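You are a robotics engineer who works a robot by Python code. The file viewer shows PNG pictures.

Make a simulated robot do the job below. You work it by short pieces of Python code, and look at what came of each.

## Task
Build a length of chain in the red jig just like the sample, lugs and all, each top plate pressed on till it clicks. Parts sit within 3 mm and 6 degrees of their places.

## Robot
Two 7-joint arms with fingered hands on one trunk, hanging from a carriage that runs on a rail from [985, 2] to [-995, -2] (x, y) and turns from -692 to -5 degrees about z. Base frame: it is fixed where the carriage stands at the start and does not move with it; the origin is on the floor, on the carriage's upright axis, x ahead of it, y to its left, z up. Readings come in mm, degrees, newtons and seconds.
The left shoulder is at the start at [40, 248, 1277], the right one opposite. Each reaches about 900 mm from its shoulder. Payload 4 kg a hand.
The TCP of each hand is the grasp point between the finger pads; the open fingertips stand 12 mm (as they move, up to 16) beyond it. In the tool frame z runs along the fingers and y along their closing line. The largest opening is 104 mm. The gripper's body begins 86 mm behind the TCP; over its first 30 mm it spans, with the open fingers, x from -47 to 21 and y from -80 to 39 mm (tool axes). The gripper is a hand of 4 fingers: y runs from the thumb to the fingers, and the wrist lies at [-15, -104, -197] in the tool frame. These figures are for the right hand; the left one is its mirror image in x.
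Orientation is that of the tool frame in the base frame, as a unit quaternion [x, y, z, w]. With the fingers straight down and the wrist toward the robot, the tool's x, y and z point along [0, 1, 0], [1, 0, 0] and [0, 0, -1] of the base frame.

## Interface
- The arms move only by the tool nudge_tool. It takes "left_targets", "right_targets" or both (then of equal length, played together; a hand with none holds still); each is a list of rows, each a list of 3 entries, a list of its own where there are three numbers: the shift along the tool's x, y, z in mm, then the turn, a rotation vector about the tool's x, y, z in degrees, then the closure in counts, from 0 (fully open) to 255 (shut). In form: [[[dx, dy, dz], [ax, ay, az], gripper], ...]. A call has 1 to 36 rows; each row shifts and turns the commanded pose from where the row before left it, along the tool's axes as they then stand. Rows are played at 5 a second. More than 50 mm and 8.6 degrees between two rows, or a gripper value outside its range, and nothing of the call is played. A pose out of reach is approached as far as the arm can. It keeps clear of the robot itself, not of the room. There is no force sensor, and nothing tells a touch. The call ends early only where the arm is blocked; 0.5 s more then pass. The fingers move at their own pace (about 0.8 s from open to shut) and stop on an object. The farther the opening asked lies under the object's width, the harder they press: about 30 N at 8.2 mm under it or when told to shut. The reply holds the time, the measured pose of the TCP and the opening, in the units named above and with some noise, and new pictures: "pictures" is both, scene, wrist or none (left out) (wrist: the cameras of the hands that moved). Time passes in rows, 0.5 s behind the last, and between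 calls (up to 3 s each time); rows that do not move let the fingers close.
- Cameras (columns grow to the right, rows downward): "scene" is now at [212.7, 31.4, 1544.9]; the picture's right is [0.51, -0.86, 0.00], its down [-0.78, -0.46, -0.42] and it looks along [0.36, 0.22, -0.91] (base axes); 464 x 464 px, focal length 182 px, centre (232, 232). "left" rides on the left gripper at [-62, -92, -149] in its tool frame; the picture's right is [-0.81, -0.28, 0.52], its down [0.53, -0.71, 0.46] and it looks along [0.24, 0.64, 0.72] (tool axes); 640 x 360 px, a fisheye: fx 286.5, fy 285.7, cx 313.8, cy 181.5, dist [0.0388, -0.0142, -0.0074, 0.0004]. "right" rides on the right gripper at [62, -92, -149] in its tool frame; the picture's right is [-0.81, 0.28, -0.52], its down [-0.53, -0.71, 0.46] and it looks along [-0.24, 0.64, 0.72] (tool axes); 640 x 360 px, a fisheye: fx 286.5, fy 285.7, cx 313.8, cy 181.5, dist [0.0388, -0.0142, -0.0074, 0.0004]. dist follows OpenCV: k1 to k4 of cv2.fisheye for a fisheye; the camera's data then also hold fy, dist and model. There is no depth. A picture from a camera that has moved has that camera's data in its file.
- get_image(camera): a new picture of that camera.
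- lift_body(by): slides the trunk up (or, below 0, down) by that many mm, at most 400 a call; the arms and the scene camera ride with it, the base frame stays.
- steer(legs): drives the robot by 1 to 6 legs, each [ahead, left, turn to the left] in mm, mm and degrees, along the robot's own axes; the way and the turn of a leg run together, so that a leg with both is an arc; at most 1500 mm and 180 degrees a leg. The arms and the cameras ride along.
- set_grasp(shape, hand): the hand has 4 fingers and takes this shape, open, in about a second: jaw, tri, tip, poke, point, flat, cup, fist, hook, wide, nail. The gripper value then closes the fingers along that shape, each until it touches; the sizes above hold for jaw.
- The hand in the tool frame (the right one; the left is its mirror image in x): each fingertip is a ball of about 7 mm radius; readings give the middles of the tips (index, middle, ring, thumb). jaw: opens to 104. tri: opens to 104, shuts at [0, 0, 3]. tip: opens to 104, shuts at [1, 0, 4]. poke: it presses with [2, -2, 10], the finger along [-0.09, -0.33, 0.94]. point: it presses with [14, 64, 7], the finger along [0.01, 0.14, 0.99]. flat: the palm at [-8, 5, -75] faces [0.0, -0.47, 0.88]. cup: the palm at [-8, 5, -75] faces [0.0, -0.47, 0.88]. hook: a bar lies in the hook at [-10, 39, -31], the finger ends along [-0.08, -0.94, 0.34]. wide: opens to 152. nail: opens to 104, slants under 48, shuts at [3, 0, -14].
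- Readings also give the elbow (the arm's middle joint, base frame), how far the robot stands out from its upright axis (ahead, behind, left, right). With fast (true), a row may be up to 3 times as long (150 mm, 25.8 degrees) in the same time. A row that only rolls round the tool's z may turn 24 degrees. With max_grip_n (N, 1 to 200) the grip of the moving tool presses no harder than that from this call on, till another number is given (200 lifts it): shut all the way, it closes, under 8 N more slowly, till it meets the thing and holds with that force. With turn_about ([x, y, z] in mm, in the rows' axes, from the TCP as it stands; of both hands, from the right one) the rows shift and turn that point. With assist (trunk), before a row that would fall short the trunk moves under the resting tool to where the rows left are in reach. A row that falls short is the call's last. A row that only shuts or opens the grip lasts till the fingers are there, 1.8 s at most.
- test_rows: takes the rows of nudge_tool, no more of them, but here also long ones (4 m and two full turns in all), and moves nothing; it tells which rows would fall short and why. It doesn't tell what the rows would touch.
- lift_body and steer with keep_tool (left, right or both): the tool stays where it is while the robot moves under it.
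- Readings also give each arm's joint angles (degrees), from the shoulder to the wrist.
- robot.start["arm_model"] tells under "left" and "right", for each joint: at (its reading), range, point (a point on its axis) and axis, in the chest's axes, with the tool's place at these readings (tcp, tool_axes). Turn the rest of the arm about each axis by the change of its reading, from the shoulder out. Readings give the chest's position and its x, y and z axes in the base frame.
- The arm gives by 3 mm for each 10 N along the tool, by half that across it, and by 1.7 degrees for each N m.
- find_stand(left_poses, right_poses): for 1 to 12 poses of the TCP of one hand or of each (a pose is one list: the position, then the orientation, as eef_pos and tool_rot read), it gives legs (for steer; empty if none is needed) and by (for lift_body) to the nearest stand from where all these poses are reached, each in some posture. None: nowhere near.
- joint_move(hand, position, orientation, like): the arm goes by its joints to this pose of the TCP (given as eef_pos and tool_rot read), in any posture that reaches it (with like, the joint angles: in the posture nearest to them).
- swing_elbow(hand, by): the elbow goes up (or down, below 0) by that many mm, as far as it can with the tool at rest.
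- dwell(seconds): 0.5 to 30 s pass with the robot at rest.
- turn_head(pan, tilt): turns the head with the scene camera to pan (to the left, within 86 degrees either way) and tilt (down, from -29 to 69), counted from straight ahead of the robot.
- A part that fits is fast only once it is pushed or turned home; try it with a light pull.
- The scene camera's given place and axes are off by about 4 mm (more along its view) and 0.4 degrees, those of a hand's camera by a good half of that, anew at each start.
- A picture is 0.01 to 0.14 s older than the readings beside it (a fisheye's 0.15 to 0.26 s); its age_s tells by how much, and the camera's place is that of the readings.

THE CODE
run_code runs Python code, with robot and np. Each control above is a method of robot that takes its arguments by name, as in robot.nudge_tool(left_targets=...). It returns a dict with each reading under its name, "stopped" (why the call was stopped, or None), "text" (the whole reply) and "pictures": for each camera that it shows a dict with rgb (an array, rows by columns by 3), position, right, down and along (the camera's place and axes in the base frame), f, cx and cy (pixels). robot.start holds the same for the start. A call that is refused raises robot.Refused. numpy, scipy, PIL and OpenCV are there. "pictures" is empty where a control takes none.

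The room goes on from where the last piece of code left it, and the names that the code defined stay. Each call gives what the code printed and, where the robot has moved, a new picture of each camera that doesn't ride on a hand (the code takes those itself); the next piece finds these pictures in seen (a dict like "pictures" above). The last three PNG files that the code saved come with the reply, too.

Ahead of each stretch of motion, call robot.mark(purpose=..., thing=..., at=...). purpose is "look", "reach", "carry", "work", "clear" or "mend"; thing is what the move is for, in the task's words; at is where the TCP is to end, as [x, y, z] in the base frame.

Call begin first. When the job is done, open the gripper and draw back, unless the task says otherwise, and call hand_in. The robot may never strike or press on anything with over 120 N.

Request:
begin()

```text
The code runs in /workdir/runs/start0.
t: 0.0
left_eef_pos: [542.8, 310.0, 1119.5]
left_tool_rot: [0.707, 0.707, -0.001, 0.0]
left_finger_gap: 103.8
left_shape: jaw
left_fingertips: [[-6.6, 58.1, 3.1], [10.9, 59.6, 4.0], [27.7, 60.0, 0.0], [-0.2, -58.4, 1.6]]
left_joint angles: [32.2, 31.7, -4.4, 117.0, 32.4, -105.9, 18.0]
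left_elbow: [215.2, 418.8, 1057.4]
right_eef_pos: [454.0, -66.1, 1071.9]
right_tool_rot: [0.707, 0.708, -0.001, -0.001]
right_finger_gap: 103.6
right_shape: jaw
right_fingertips: [[6.1, 57.9, 3.3], [-11.4, 59.2, 3.9], [-28.0, 58.8, -0.2], [0.3, -59.1, 1.7]]
right_joint angles: [19.7, -7.8, -27.6, 127.9, -16.1, -114.9, 17.9]
right_elbow: [173.8, -189.0, 984.6]
trunk travel left (down, up): [-399.0, 364.0]
robot x, y, heading: [0.7, 0.4, -0.1]
stands out: [618.0, 94.0, 492.0, 312.0]
chest position: [0.5, -0.2, 1277.7]
chest axes: [[1.0, 0.0, 0.0], [0.0, 1.0, 0.0], [0.0, 0.0, 1.0]]
head pan, tilt: [30.8, 64.9]
at 0 s; pictures: scene
```

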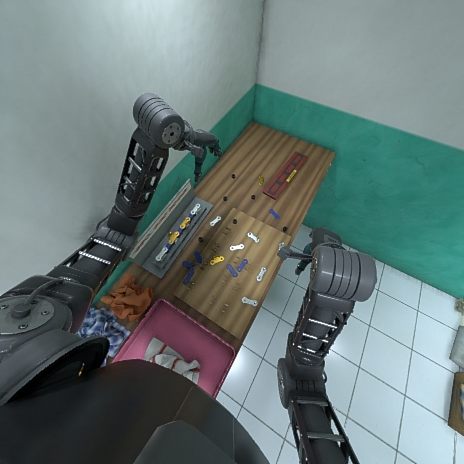

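```python
import cv2, json
from PIL import Image
print(robot.start.keys())
print(robot.start['arm_model'])
P={}
for c in ['scene','left','right']:
    r=robot.get_image(camera=c)
    p=r['pictures'][c]; P[c]=p
    print(c,{k:v for k,v in p.items() if k!='rgb'})
im=P['scene']['rgb']
Image.fromarray(im[110:350,110:350]).resize((1200,1200),Image.LANCZOS).save('a.png')
Image.fromarray(P['left']['rgb']).resize((1280,720),Image.LANCZOS).save('b.png')
Image.fromarray(P['right']['rgb']).resize((1280,720),Image.LANCZOS).save('c.png')
print(r['text'])
```

```text
dict_keys(['stopped', 'text', 't', 'left_eef_pos', 'left_tool_rot', 'left_finger_gap', 'left_shape', 'left_fingertips', 'left_joint angles', 'left_elbow', 'right_eef_pos', 'right_tool_rot', 'right_finger_gap', 'right_shape', 'right_fingertips', 'right_joint angles', 'right_elbow', 'trunk travel left (down, up)', 'robot x, y, heading', 'stands out', 'chest position', 'chest axes', 'head pan, tilt', 'pictures', 'arm_model'])
{'left': {'at': [32.2, 31.67, -4.43, 116.95, 32.39, -105.91, 17.96], 'range': [[-66.0, 170.0], [-23.0, 147.0], [-147.0, 147.0], [2.0, 144.0], [-164.0, 164.0], [-115.0, 115.0], [-172.0, 172.0]], 'point': [[40.0, 176.5, 0.0], [40.0, 248.3, 0.0], [84.1, 299.4, -70.1], [213.8, 416.6, -218.4], [301.9, 396.7, -144.7], [437.1, 325.8, 39.3], [470.2, 325.8, -4.7]], 'axis': [[0.0, -1.0, 0.0], [0.8462, 0.0, 0.5328], [-0.4535, -0.525, 0.7202], [0.2135, -0.8485, -0.4841], [-0.5657, 0.2966, -0.7694], [-0.2463, -0.9512, -0.1856], [-0.6018, 0.0, 0.7987]], 'slides': [False, False, False, False, False, False, False], 'tcp': [541.6, 310.8, -158.0], 'tool_axes': [[0.0, 1.0, 0.0], [1.0, 0.0, -0.0001], [-0.0001, 0.0, -1.0]]}, 'right': {'at': [19.67, -7.78, -27.56, 127.91, -16.13, -114.85, 17.85], 'range': [[-66.0, 170.0], [-23.0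, 147.0], [-147.0, 147.0], [2.0, 144.0], [-164.0, 164.0], [-115.0, 115.0], [-172.0, 172.0]], 'point': [[40.0, -176.5, 0.0], [40.0, -248.3, 0.0], [72.5, -235.1, -90.8], [173.2, -190.2, -291.7], [245.9, -147.0, -211.4], [350.3, -80.4, -7.0], [383.4, -80.4, -50.9]], 'axis': [[0.0, -1.0, 0.0], [-0.9417, 0.0, -0.3366], [0.3335, 0.1354, -0.933], [0.4761, -0.8783, 0.0428], [0.437, 0.2786, 0.8552], [0.2454, -0.9517, 0.1846], [0.6015, 0.0001, -0.7989]], 'slides': [False, False, False, False, False, False, False], 'tcp': [454.7, -65.4, -204.3], 'tool_axes': [[-0.0005, 1.0, -0.0002], [1.0, 0.0005, -0.0004], [-0.0004, -0.0002, -1.0]]}}
scene {'position': array([ 212.7,   31.4, 1544.9]), 'right': array([ 0.5117, -0.8592,  0.    ]), 'down': array([-0.778 , -0.4634, -0.4242]), 'along': array([ 0.3645,  0.2171, -0.9056]), 'f': 181.5, 'cx': 232.0, 'cy': 232.0, 'age_s': 0.033}
left {'position': array([ 450.7,  248.8, 1269.9]), 'right': array([-0.2753, -0.8113, -0.5158]), 'down': array([-0.714 ,  0.5318, -0.4554]), 'along': array([ 0.6438,  0.2429, -0.7256]), 'f': 286.5, 'cx': 313.8, 'cy': 181.5, 'fy': 285.7, 'dist': array([ 0.0388, -0.0142, -0.0074,  0.0004]), 'model': 'fisheye', 'age_s': 0.207}
right {'position': array([ 361.2,   -5.2, 1222.1]), 'right': array([ 0.2773, -0.8098,  0.5172]), 'down': array([-0.7127, -0.5343, -0.4545]), 'along': array([ 0.6444, -0.2426, -0.7252]), 'f': 286.5, 'cx': 313.8, 'cy': 181.5, 'fy': 285.7, 'dist': array([ 0.0388, -0.0142, -0.0074,  0.0004]), 'model': 'fisheye', 'age_s': 0.227}
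taken
at 0 s; pictures: a.png, b.png, c.png
```

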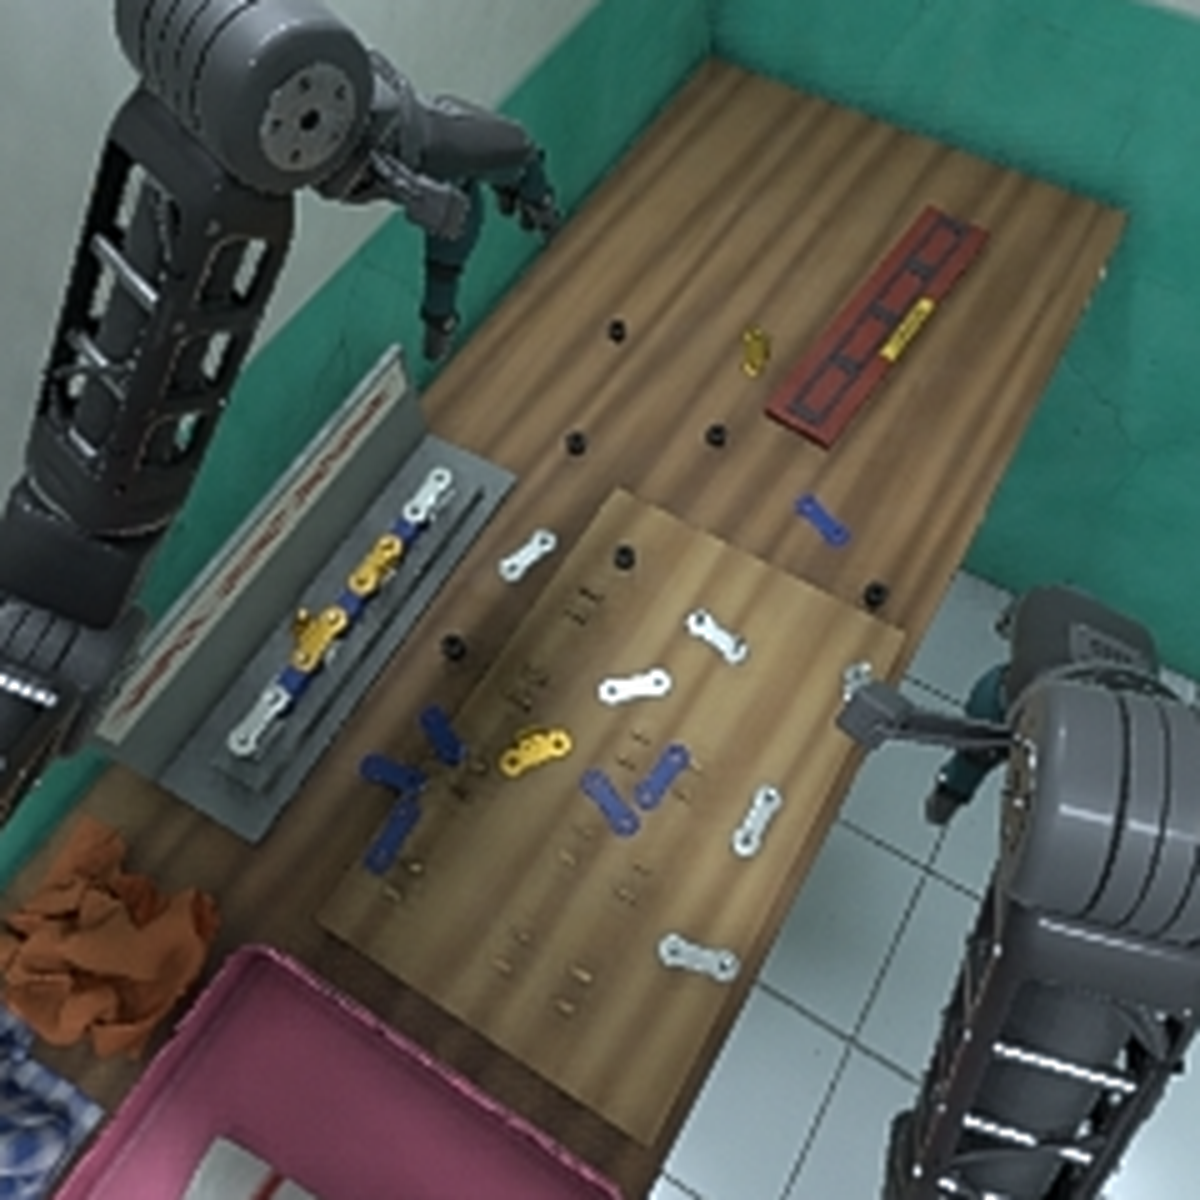

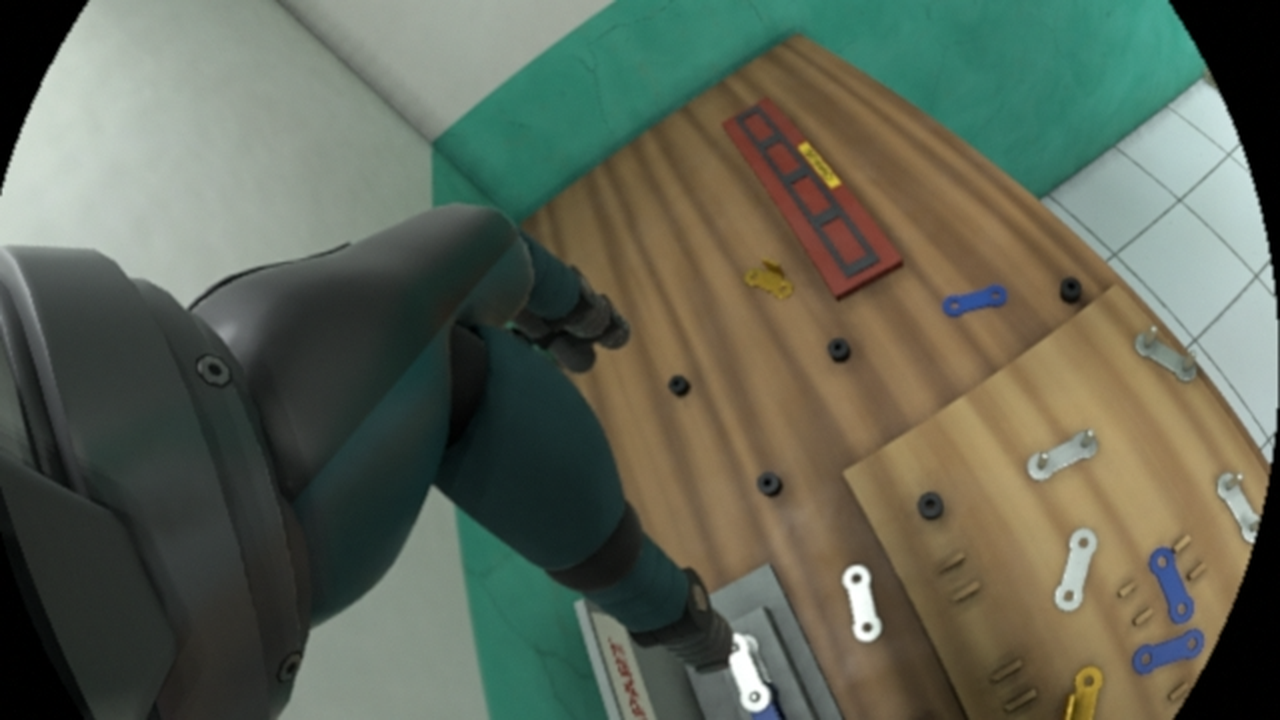

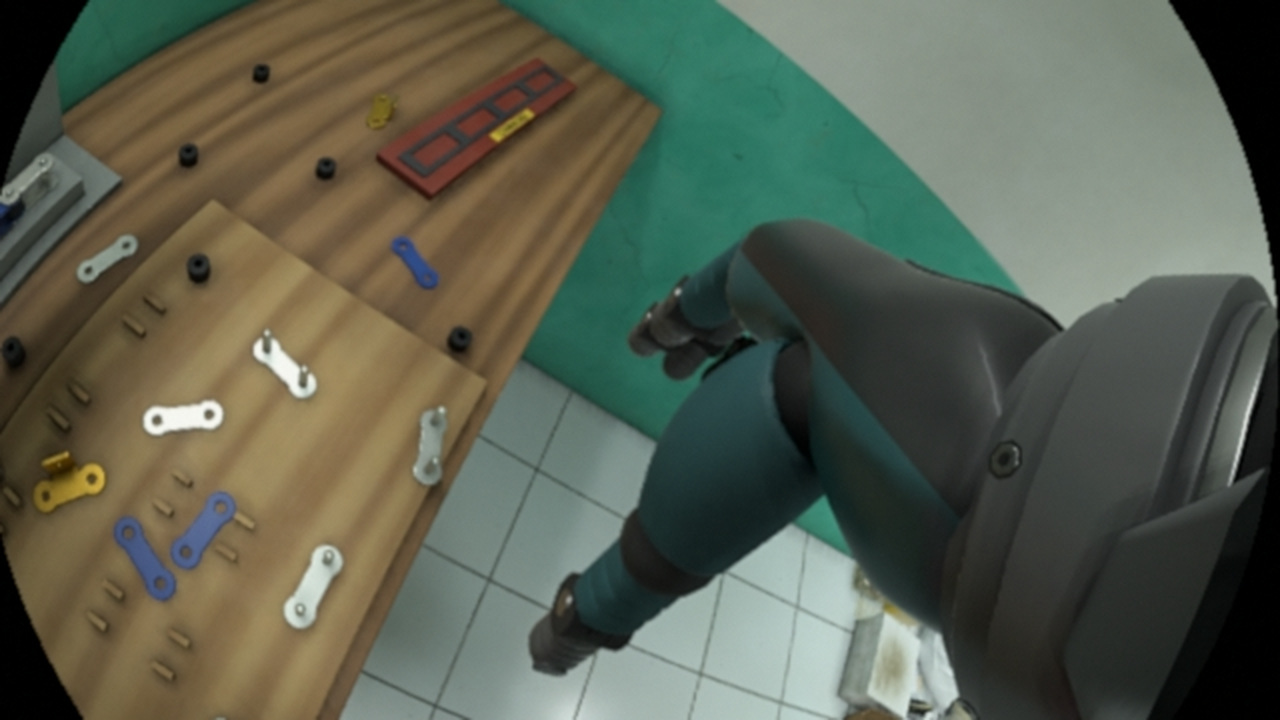

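```python
from scipy.spatial.transform import Rotation as Rot
def camR(p): return np.stack([p['right'],p['down'],p['along']],1)
def ray(p,uv):
    uv=np.array(uv,float)
    if p.get('model')=='fisheye':
        x=(uv[0]-p['cx'])/p['f']; y=(uv[1]-p['cy'])/p['fy']
        td=np.hypot(x,y); k=p['dist']; t=td
        for i in range(20):
            t=td/(1+k[0]*t**2+k[1]*t**4+k[2]*t**6+k[3]*t**8)
        s=np.sin(t)/max(td,1e-9)
        d=np.array([x*s,y*s,np.cos(t)])
    else:
        d=np.array([(uv[0]-p['cx'])/p['f'],(uv[1]-p['cy'])/p['f'],1.]); d/=np.linalg.norm(d)
    d=camR(p)@d
    return np.array(p['position'],float),d/np.linalg.norm(d)
def proj(p,X):
    X=np.asarray(X,float)
    c=(X-p['position'])@camR(p)
    if p.get('model')=='fisheye':
        r=np.hypot(c[...,0],c[...,1]); t=np.arctan2(r,c[...,2]); k=p['dist']
        td=t*(1+k[0]*t**2+k[1]*t**4+k[2]*t**6+k[3]*t**8)
        s=td/np.maximum(r,1e-9)
        return np.stack([p['cx']+p['f']*c[...,0]*s,p['cy']+p['fy']*c[...,1]*s],-1)
    return np.stack([p['cx']+p['f']*c[...,0]/c[...,2],p['cy']+p['f']*c[...,1]/c[...,2]],-1)
def onz(p,uv,z):
    o,d=ray(p,uv); return o+d*(z-o[2])/d[2]
def tri(obs):
    A=np.zeros((3,3));b=np.zeros(3);rs=[]
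    for p,uv in obs:
        o,d=ray(p,uv);M=np.eye(3)-np.outer(d,d);A+=M;b+=M@o;rs.append((o,M))
    X=np.linalg.solve(A,b)
    return X,[round(float(np.linalg.norm(M@(X-o))),1) for o,M in rs]
def avg(c,n=8):
    ps=[robot.get_image(camera=c)['pictures'][c] for i in range(n)]
    p=dict(ps[-1]); p['rgb']=np.mean([q['rgb'].astype(np.float32) for q in ps],0)
    for k in ['position','right','down','along']: p[k]=np.mean([q[k] for q in ps],0)
    return p
def ortho(p,x0,x1,y0,y1,z,s=2.0,grid=None):
    # picture: x to the right, y up
    xs=np.arange(x0,x1,1/s); ys=np.arange(y1,y0,-1/s)
    X,Y=np.meshgrid(xs,ys); uv=proj(p,np.stack([X,Y,np.full_like(X,z)],-1)).astype(np.float32)
    im=cv2.remap(p['rgb'].astype(np.float32),uv[...,0],uv[...,1],cv2.INTER_CUBIC)
    im=np.clip(im,0,255).astype(np.uint8).copy()
    if grid:
        for x in np.arange(np.ceil(x0/grid)*grid,x1,grid):
            u=int(round((x-x0)*s)); cv2.line(im,(u,0),(u,10),(255,255,0),1); cv2.putText(im,str(int(x)),(u+2,22),0,0.4,(255,255,0),1)
            for y in np.arange(np.ceil(y0/grid)*grid,y1,grid):
                v=int(round((y1-y)*s)); cv2.drawMarker(im,(u,v),(0,255,255),cv2.MARKER_CROSS,5,1)
        for y in np.arange(np.ceil(y0/grid)*grid,y1,grid):
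            v=int(round((y1-y)*s)); cv2.putText(im,str(int(y)),(2,v-2),0,0.4,(255,255,0),1)
    return im
def save(im,n): Image.fromarray(np.clip(im,0,255).astype(np.uint8)).save(n)
def crop(p,u0,v0,u1,v1,s=6,gam=1.0):
    im=np.clip(p['rgb'][v0:v1,u0:u1],0,255).astype(np.float32)
    im=cv2.resize(im,None,fx=s,fy=s,interpolation=cv2.INTER_CUBIC)
    return (255*(np.clip(im,0,255)/255)**gam).astype(np.uint8)
S0=avg('scene',12);L0=avg('left');R0=avg('right')
pts={'r1':((617,330),(679,385),(261,73)),'r2':((576,443),(769,484),(188,154)),'r3':((716,435),(839,349),(326,167)),'r4':((875,594),(1071,290),(459,339)),'r5':((624,557),(930,505),(198,267)),
'boardc':((617,488),(845,471),(213,200)),'boardc2':((908,632),(1116,286),(488,380)),'tabc':((1130,213),(795,35),(662,110)),'jigc':((828,445),(901,263),(428,194))}
for k,(s,l,r) in pts.items():
    s=np.array(s)/5+110-.5; l=np.array(l)/2-.5; r=np.array(r)/2-.5
    print(k,tri([(S0,s),(L0,l),(R0,r)]),tri([(L0,l),(R0,r)]))
save(crop(S0,125,170,225,285,10),'a.png')
print(robot.get_image(camera='scene')['text'])
```

```text
r1 (array([788.5639129 , 363.3838327 , 813.84770063]), [5.2, 6.4, 4.4]) (array([788.06296712, 360.21832609, 814.36592331]), [4.8, 4.8])
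r2 (array([647.42469939, 326.06874857, 812.45816892]), [5.1, 5.7, 3.0]) (array([647.57829572, 323.08071848, 813.12665074]), [3.7, 3.7])
r3 (array([722.1112432 , 211.64592367, 818.39167277]), [5.2, 5.6, 3.8]) (array([724.37964188, 209.41963871, 816.29297221]), [3.9, 3.9])
r4 (array([640.00865289,   9.82115808, 821.57052473]), [4.0, 4.4, 3.7]) (array([642.82976884,   6.69579445, 817.51531694]), [3.3, 3.3])
r5 (array([557.44271692, 218.94586946, 823.25131102]), [5.0, 5.3, 3.0]) (array([558.3144652 , 216.48224966, 822.61730102]), [3.4, 3.4])
boardc (array([621.14268144, 263.6288504 , 815.9388646 ]), [5.5, 5.5, 3.4]) (array([621.88756742, 260.89985587, 815.25845979]), [3.6, 3.6])
boardc2 (array([620.02385492, -28.90040633, 820.60849041]), [2.8, 1.9, 2.7]) (array([621.90972449, -31.6584775 , 816.86074805]), [1.4, 1.4])
tabc (array([1235.59013607,  -40.3940481 ,  808.09501584]), [1.3, 3.9, 4.1]) (array([1237.13548449,  -41.37135223,  807.00709952]), [4.0, 4.0])
jigc (array([761.73681699, 114.68359955, 823.30372556]), [2.7, 4.2, 3.9]) (array([763.35125986, 113.2204056 , 821.25321948]), [3.7, 3.7])
taken
at 0 s; pictures: a.png
```

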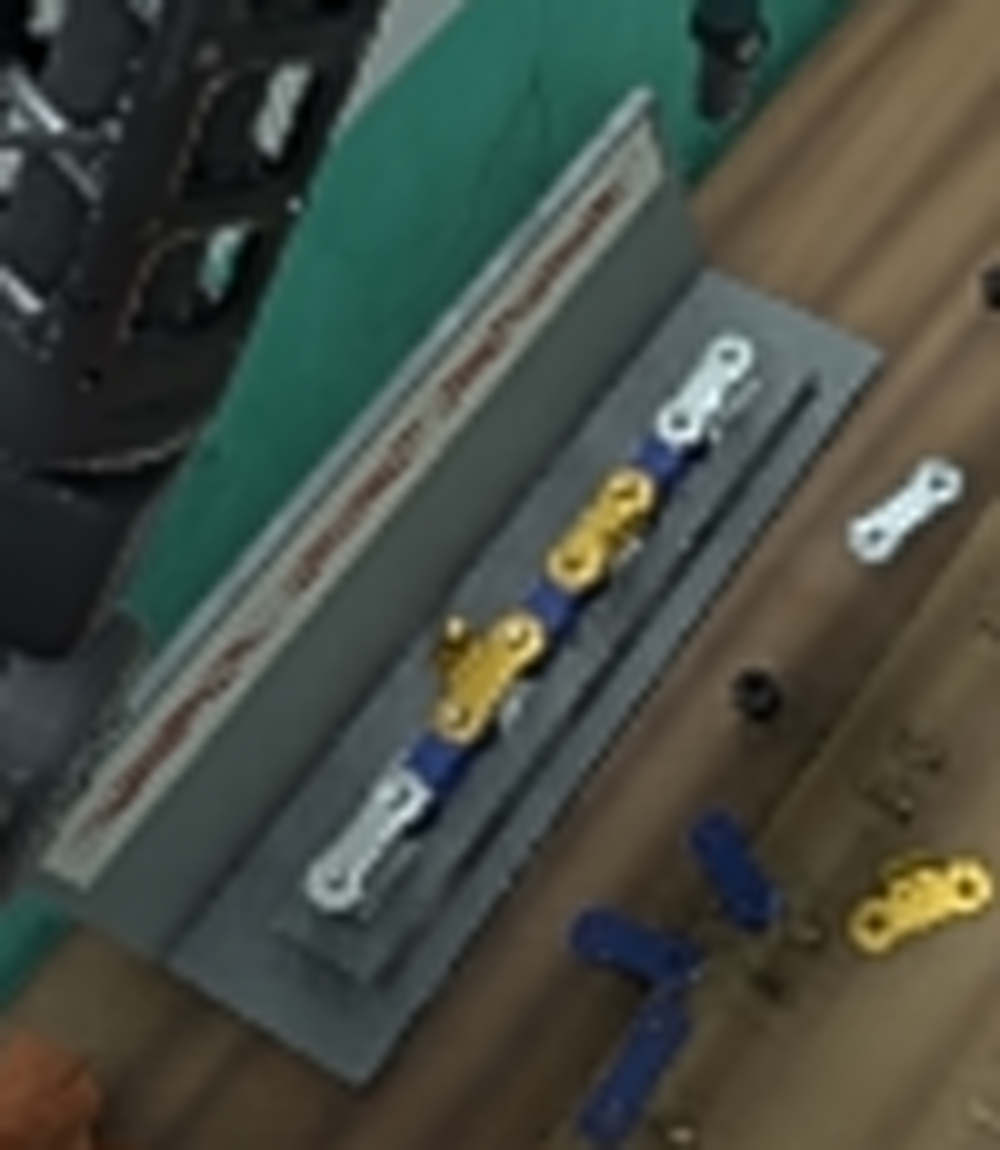

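```python
save(ortho(S0,100,1150,-80,520,812,1.4,50),'a.png')
save(ortho(L0,350,1150,-80,520,812,1.8,50),'b.png')
save(ortho(R0,250,1150,-80,520,812,1.7,50),'c.png')
```

```text
at 0 s; pictures: a.png, b.png, c.png
```

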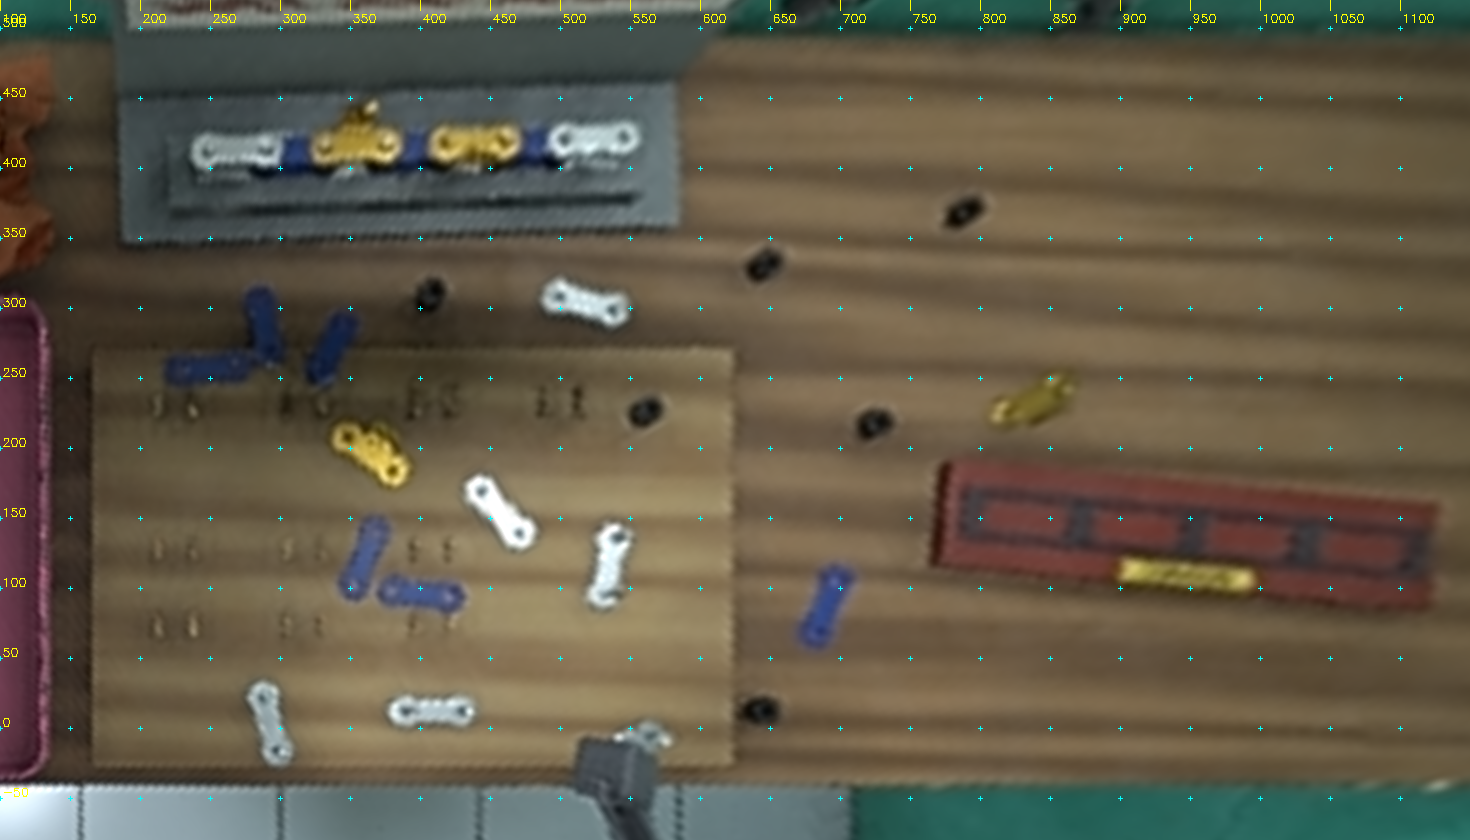

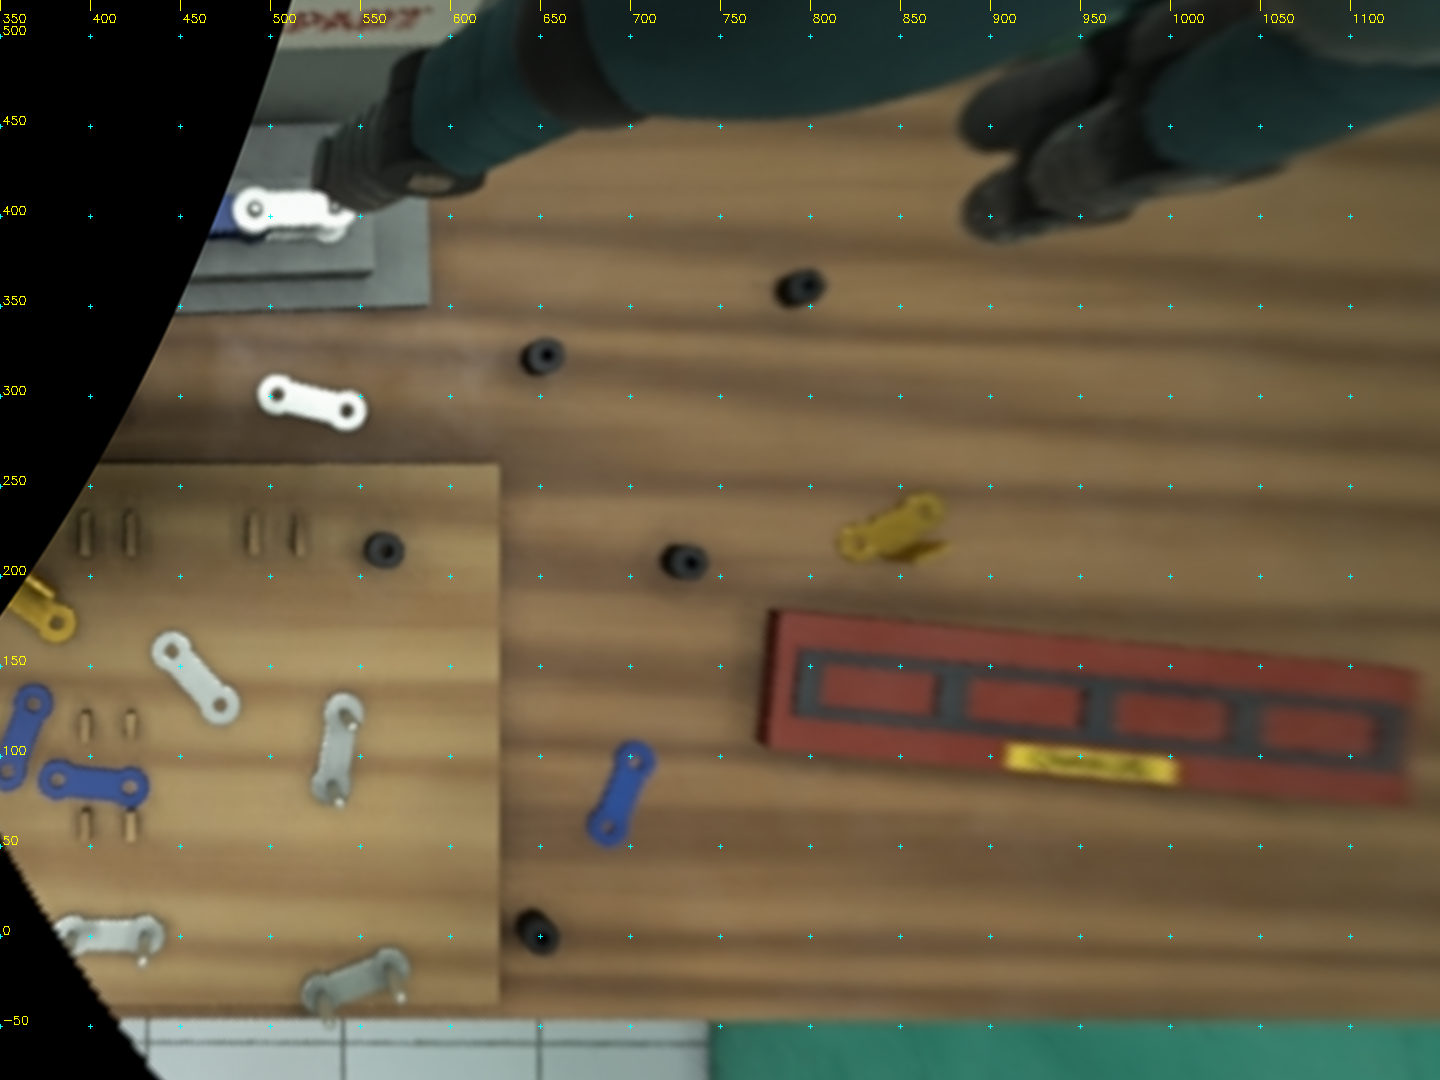

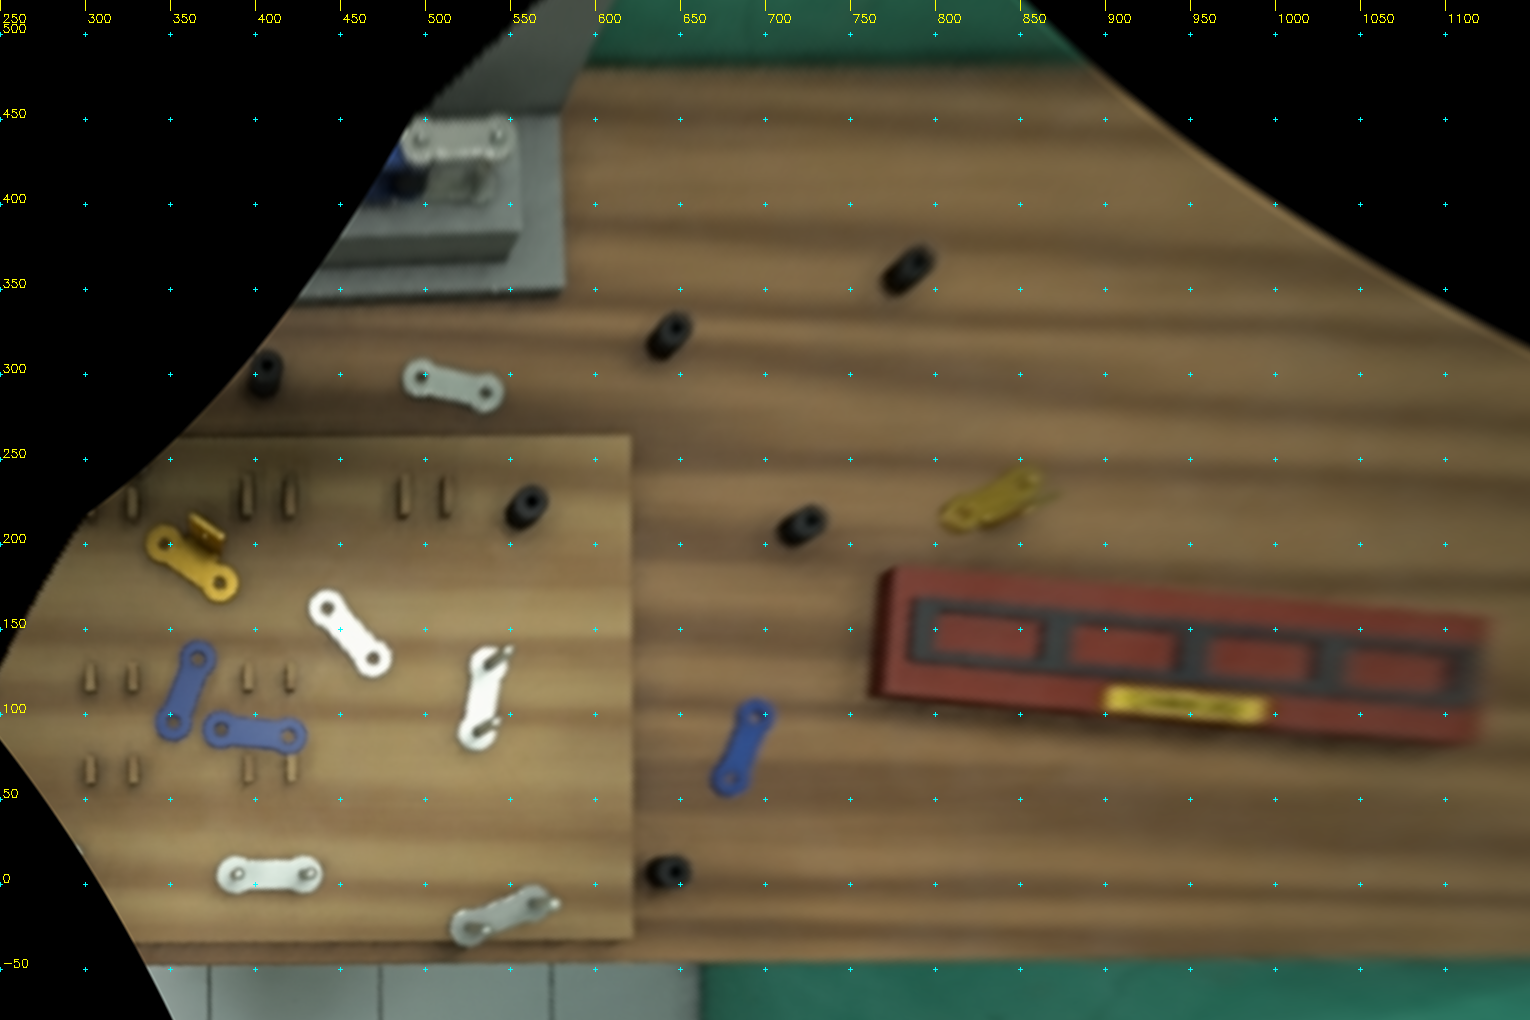

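```python
import time
ps=[robot.get_image(camera='right') for i in range(6)]
print(ps[0].keys())
for q in ps: print(q['pictures']['right']['position'],q['pictures']['right']['along'],q.get('right_eef_pos'),q.get('t'))
# corner of walls at top of the green band
print('wall corner',tri([(S0,(255.5,83)),(L0,(433/2,143/2))]))
print('table far corner',onz(S0,(712/5+109.5,60/5+109.5),808))
print('sign top',tri([(S0,(125+648/10-.5,170+88/10-.5)),(L0,(577/2-.5,601/2-.5))]))
save(crop(S0,0,0,464,464,2.5),'a.png')
save(crop(R0,0,60,280,360,4.5,0.8),'b.png')
save(crop(L0,330,160,640,360,4.5,0.8),'c.png')
import os; print(os.cpu_count())
```

```text
dict_keys(['stopped', 'text', 'taken', 'pictures'])
[ 361.2   -5.2 1222.1] [ 0.6444 -0.2426 -0.7252] None None
[ 361.2   -5.2 1222.1] [ 0.6444 -0.2426 -0.7252] None None
[ 361.2   -5.2 1222.1] [ 0.6444 -0.2426 -0.7252] None None
[ 361.2   -5.2 1222.1] [ 0.6444 -0.2426 -0.7252] None None
[ 361.2   -5.2 1222.1] [ 0.6444 -0.2426 -0.7252] None None
[ 361.2   -5.2 1222.1] [ 0.6444 -0.2426 -0.7252] None None
wall corner (array([1221.16529086,  487.36224363, 1017.41969841]), [3.2, 3.2])
table far corner [1230.68324317  492.45536161  808.        ]
sign top (array([592.00653215, 472.27894762, 921.60523091]), [3.2, 3.2])
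2
at 0 s; pictures: a.png, b.png, c.png
```

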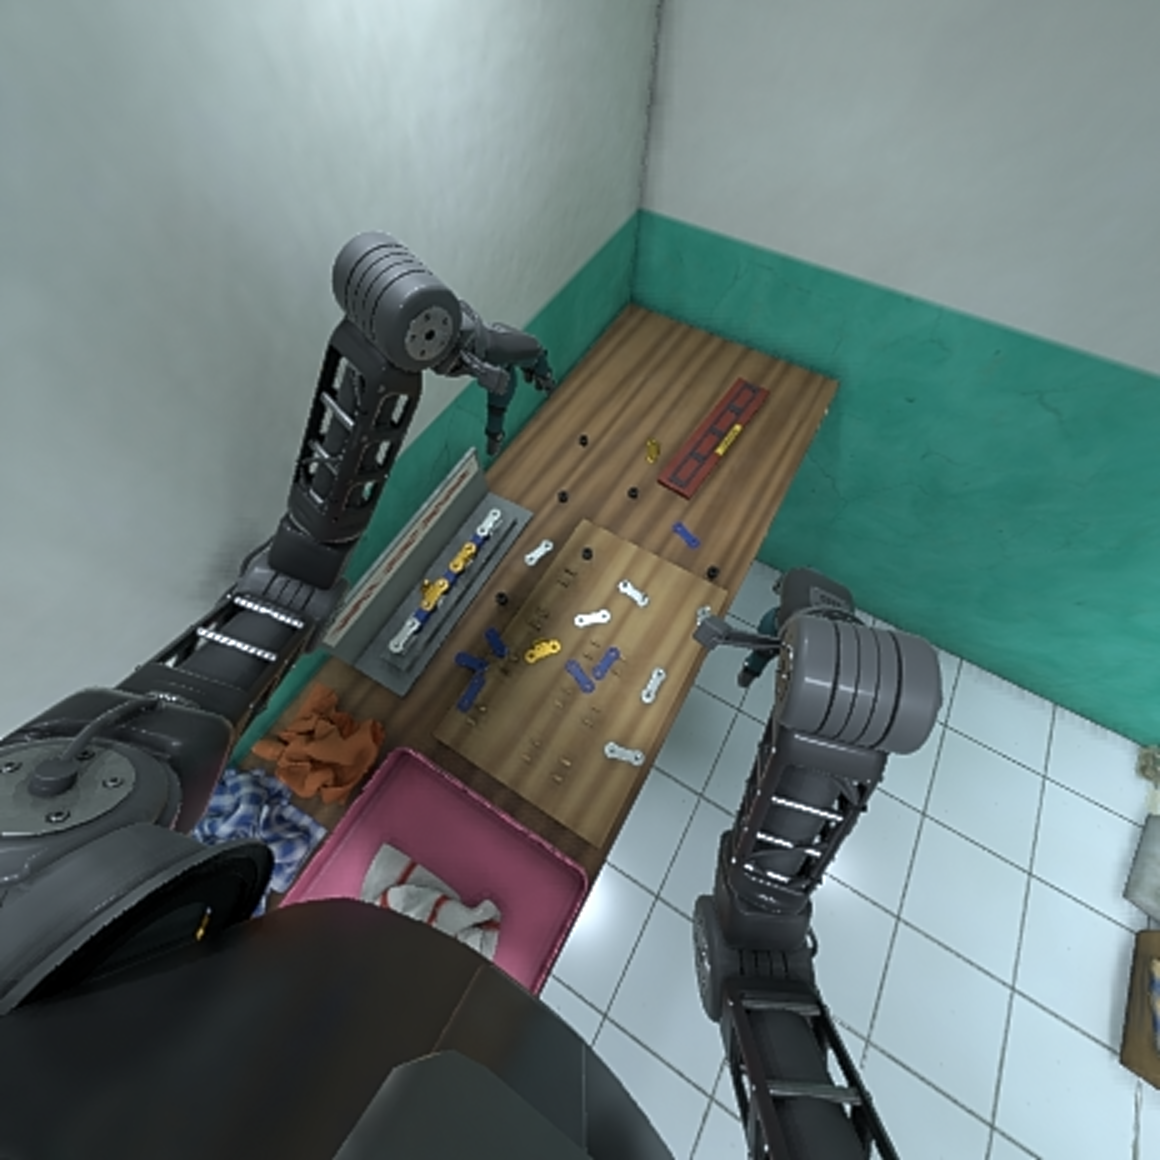

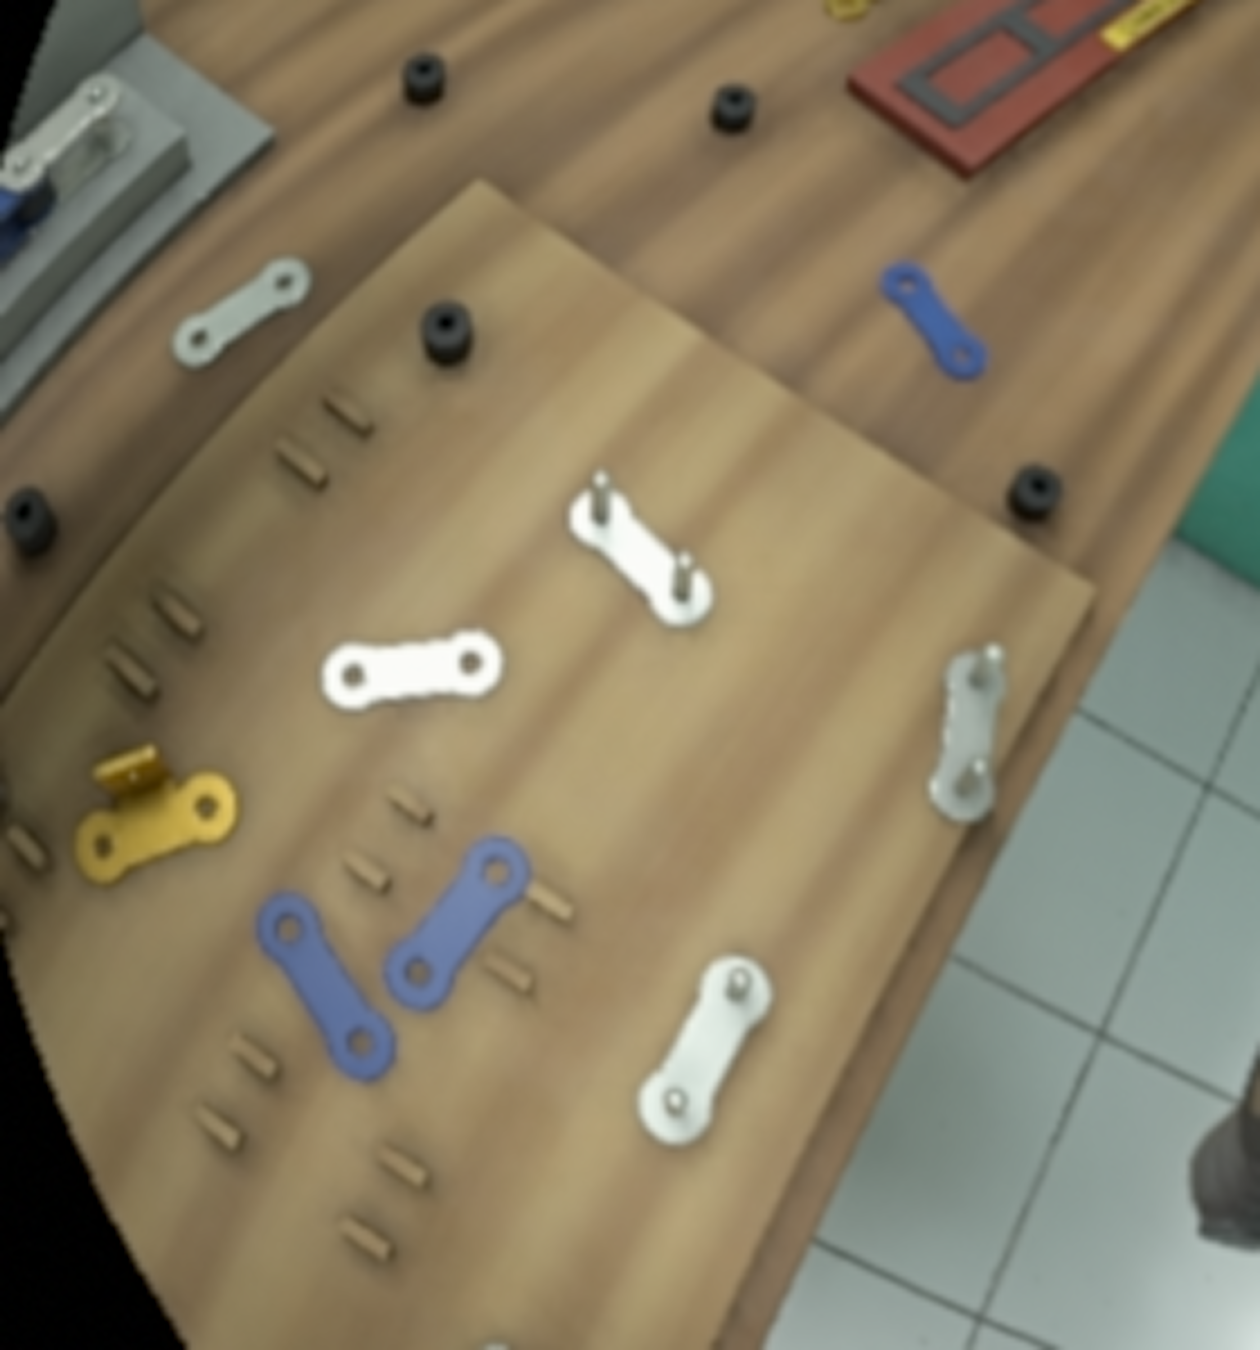

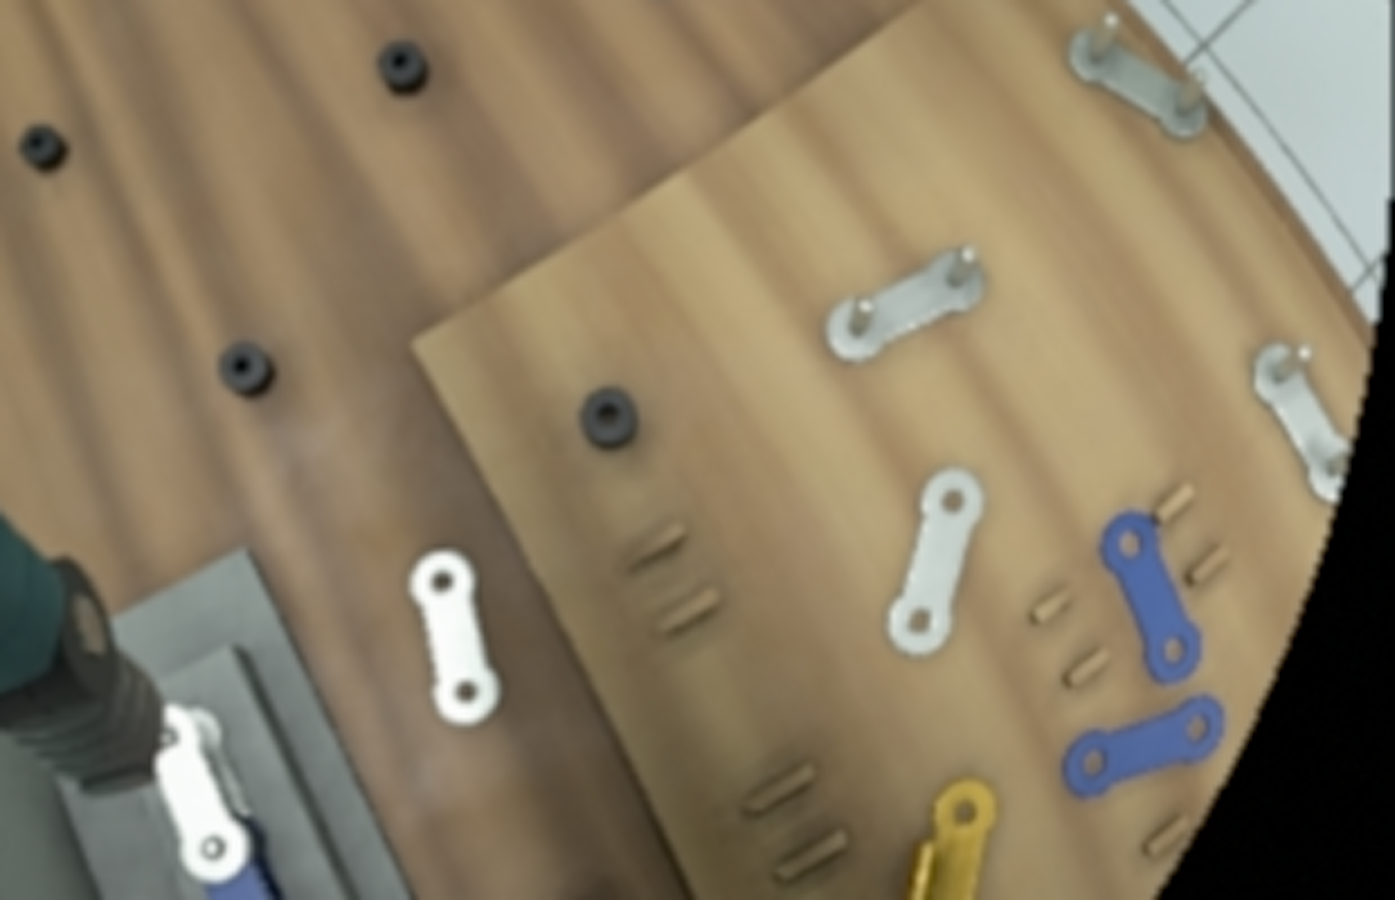

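```python
AM=robot.start['arm_model']
def fk(h,q,full=False):
    m=AM[h]; R=np.eye(3); t=np.zeros(3); pts=[]
    for i in range(7):
        p=np.array(m['point'][i]); a=np.array(m['axis'][i]); a=a/np.linalg.norm(a)
        pts.append(R@p+t)
        Ri=Rot.from_rotvec(a*np.radians(q[i]-m['at'][i])).as_matrix()
        t=R@(p-Ri@p)+t; R=R@Ri
    P=R@np.array(m['tcp'])+t; Rt=R@np.array(m['tool_axes']).T
    return (P,Rt,np.array(pts)) if full else (P,Rt)
def Ryaw(yaw):
    c,s=np.cos(np.radians(yaw)),np.sin(np.radians(yaw))
    return np.array([[-s,c,0],[c,s,0],[0,0,-1.]]).T
from scipy.optimize import least_squares
def ik(h,P,R,q0,chest,ey=None):
    rg=np.array(AM[h]['range'])
    def f(q):
        p,r,pts=fk(h,q,True)
        e=[p+chest-P,300*Rot.from_matrix(r@R.T).as_rotvec(),0.01*(q-q0)]
        if ey is not None: e.append([0.1*(pts[3][1]-ey)])
        return np.concatenate(e)
    s=least_squares(f,np.clip(q0,rg[:,0]+.1,rg[:,1]-.1),bounds=(rg[:,0],rg[:,1]))
    p,r,pts=fk(h,s.x,True)
    return s.x,np.linalg.norm(s.fun[:6]),pts+chest
np.set_printoptions(precision=2,suppress=True,linewidth=160)
ql=np.array(AM['left']['at']);qr=np.array(AM['right']['at'])
for h,q0,P,yaw,c in [('left',ql,(533,110,815),-8,0),('left',ql,(542,-20,815),-70,0),('left',ql,(1076,120,830),-94.5,560),('left',ql,(830,140,830),-94.5,400),('left',ql,(785,362,815),-20,300),('left',ql,(287,288,815),10,-150),
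    ('right',qr,(290,5,815),14,0),('right',qr,(410,7,815),90,0),('right',qr,(1076,120,830),85.5,600),('right',qr,(830,140,830),85.5,400)]:
    for ey in ([250,330,400] if h=='left' else [-150,-250,-330]):
        q,e,pts=ik(h,np.array(P,float),Ryaw(yaw),q0,np.array([c,0,1277.]),ey)
        print(h,P,yaw,c,q.round(0),round(e,1),'elbow',pts[3].round(0),'wr',pts[5].round(0))
r=robot.test_rows(left_targets=[[[-200,-10,200],[0,0,0],0]])
print(r)
```

```text
left (533, 110, 815) -8 0 [  6.   2. -18.  99.  -3. -68.  11.] 0.0 elbow [101. 250. 957.] wr [ 432.  139. 1012.]
left (533, 110, 815) -8 0 [ 13.  18. -33.  99.   5. -67.  29.] 0.0 elbow [137. 330. 977.] wr [ 432.  139. 1012.]
left (533, 110, 815) -8 0 [ 29.  32. -56.  99.  14. -64.  49.] 0.0 elbow [ 194.  400. 1033.] wr [ 432.  139. 1012.]
left (542, -20, 815) -70 0 [ 27.   3. -31.  75.  41. -69. -44.] 0.0 elbow [210. 250. 999.] wr [ 520.   83. 1012.]
left (542, -20, 815) -70 0 [ 45.  19. -65.  75.  64. -51. -28.] 0.0 elbow [ 272.  329. 1063.] wr [ 520.   83. 1012.]
left (542, -20, 815) -70 0 [ 61.  23. -89.  76.  79. -38. -22.] 0.7 elbow [ 312.  345. 1125.] wr [ 520.   84. 1012.]
left (1076, 120, 830) -94.5 560 [ 22.   1.  -5.  80.  40. -99. -83.] 0.0 elbow [750. 250. 987.] wr [1099.  223. 1027.]
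left (1076, 120, 830) -94.5 560 [ 26.  17. -24.  80.  60. -87. -73.] 0.0 elbow [ 764.  330. 1007.] wr [1099.  223. 1027.]
left (1076, 120, 830) -94.5 560 [ 39.  32. -51.  80.  82. -70. -67.] 0.0 elbow [ 796.  399. 1065.] wr [1099.  223. 1027.]
left (830, 140, 830) -94.5 400 [   6.    0.   -1.  100.   39. -105.  -83.] 0.0 elbow [507. 250. 958.] wr [ 853.  243. 1027.]
left (830, 140, 830) -94.5 400 [  8.  16. -13. 100.  54. -94. -72.] 0.0 elbow [516. 330. 971.] wr [ 853.  243. 1027.]
left (830, 140, 830) -94.5 400 [ 14.  30. -28. 100.  67. -82. -65.] 0.0 elbow [ 538.  400. 1006.] wr [ 853.  243. 1027.]
left (785, 362, 815) -20 300 [  3.  -2.  27. 103.  24. -79. -47.] 0.0 elbow [384. 250. 954.] wr [ 692.  412. 1012.]
left (785, 362, 815) -20 300 [ -3.  13.  16. 103.  34. -72. -33.] 0.0 elbow [352. 330. 962.] wr [ 692.  412. 1012.]
left (785, 362, 815) -20 300 [ -6.  27.   6. 103.  41. -63. -22.] 0.0 elbow [340. 400. 989.] wr [ 692.  412. 1012.]
left (287, 288, 815) 10 -150 [-15.  -0.   6. 119.  -2. -67.   5.] 0.0 elbow [-165.  250.  956.] wr [ 181.  285. 1012.]
left (287, 288, 815) 10 -150 [-16.  15.  -2. 119.   2. -67.  20.] 0.0 elbow [-165.  330.  966.] wr [ 181.  285. 1012.]
left (287, 288, 815) 10 -150 [-14.  29.  -9. 119.   5. -66.  34.] 0.0 elbow [-151.  400.  992.] wr [ 181.  285. 1012.]
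right (290, 5, 815) 14 0 [-40. -15. -32. 124. -32. -55.   3.] 0.0 elbow [-141. -150. 1024.] wr [ 192.  -35. 1012.]
right (290, 5, 815) 14 0 [-27.   4. -41. 124. -29. -67.  24.] 0.0 elbow [ -85. -250.  976.] wr [ 192.  -35. 1012.]
right (290, 5, 815) 14 0 [-10.  19. -55. 124. -23. -76.  44.] 0.0 elbow [   5. -330.  963.] wr [ 192.  -35. 1012.]
right (410, 7, 815) 90 0 [  2. -17. -10.  98.  20. -95. -77.] 0.0 elbow [  79. -150.  969.] wr [ 425.  -97. 1012.]
right (410, 7, 815) 90 0 [  8.   3. -26.  98.  39. -86. -61.] 0.0 elbow [ 111. -250.  959.] wr [ 425.  -97. 1012.]
right (410, 7, 815) 90 0 [ 18.  18. -43.  98.  53. -73. -48.] 0.0 elbow [ 161. -330.  985.] wr [ 425.  -97. 1012.]
right (1076, 120, 830) 85.5 600 [ 20. -15. -25.  76.  26. -80. -58.] 0.0 elbow [ 772. -150.  996.] wr [1083.   15. 1027.]
right (1076, 120, 830) 85.5 600 [ 37.   5. -56.  76.  54. -64. -39.] 0.0 elbow [ 849. -250. 1027.] wr [1083.   15. 1027.]
right (1076, 120, 830) 85.5 600 [ 60.  12. -89.  76.  79. -43. -28.] 0.6 elbow [ 920. -287. 1116.] wr [1082.   14. 1027.]
right (830, 140, 830) 85.5 400 [ 14. -15. -30.  83.  24. -80. -54.] 0.0 elbow [ 539. -150.  983.] wr [ 837.   35. 1027.]
right (830, 140, 830) 85.5 400 [ 32.   5. -58.  83.  49. -65. -32.] 0.0 elbow [ 628. -250. 1011.] wr [ 837.   35. 1027.]
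right (830, 140, 830) 85.5 400 [ 57.  12. -89.  83.  69. -44. -17.] 0.5 elbow [ 712. -287. 1102.] wr [ 836.   34. 1027.]
{'stopped': None, 'text': 'every row is in reach\nleft fingertips at the last pose, as now bent (base frame): [[590.0, 105.0, 916.0], [591.0, 122.0, 915.0], [592.0, 139.0, 919.0], [473.0, 111.0, 917.0]]', 'every row is in reach': '', 'left fingertips at the last pose, as now bent (base frame)': [[590.0, 105.0, 916.0], [591.0, 122.0, 915.0], [592.0, 139.0, 919.0], [473.0, 111.0, 917.0]], 'pictures': {}}
at 0 s; pictures: scene
```

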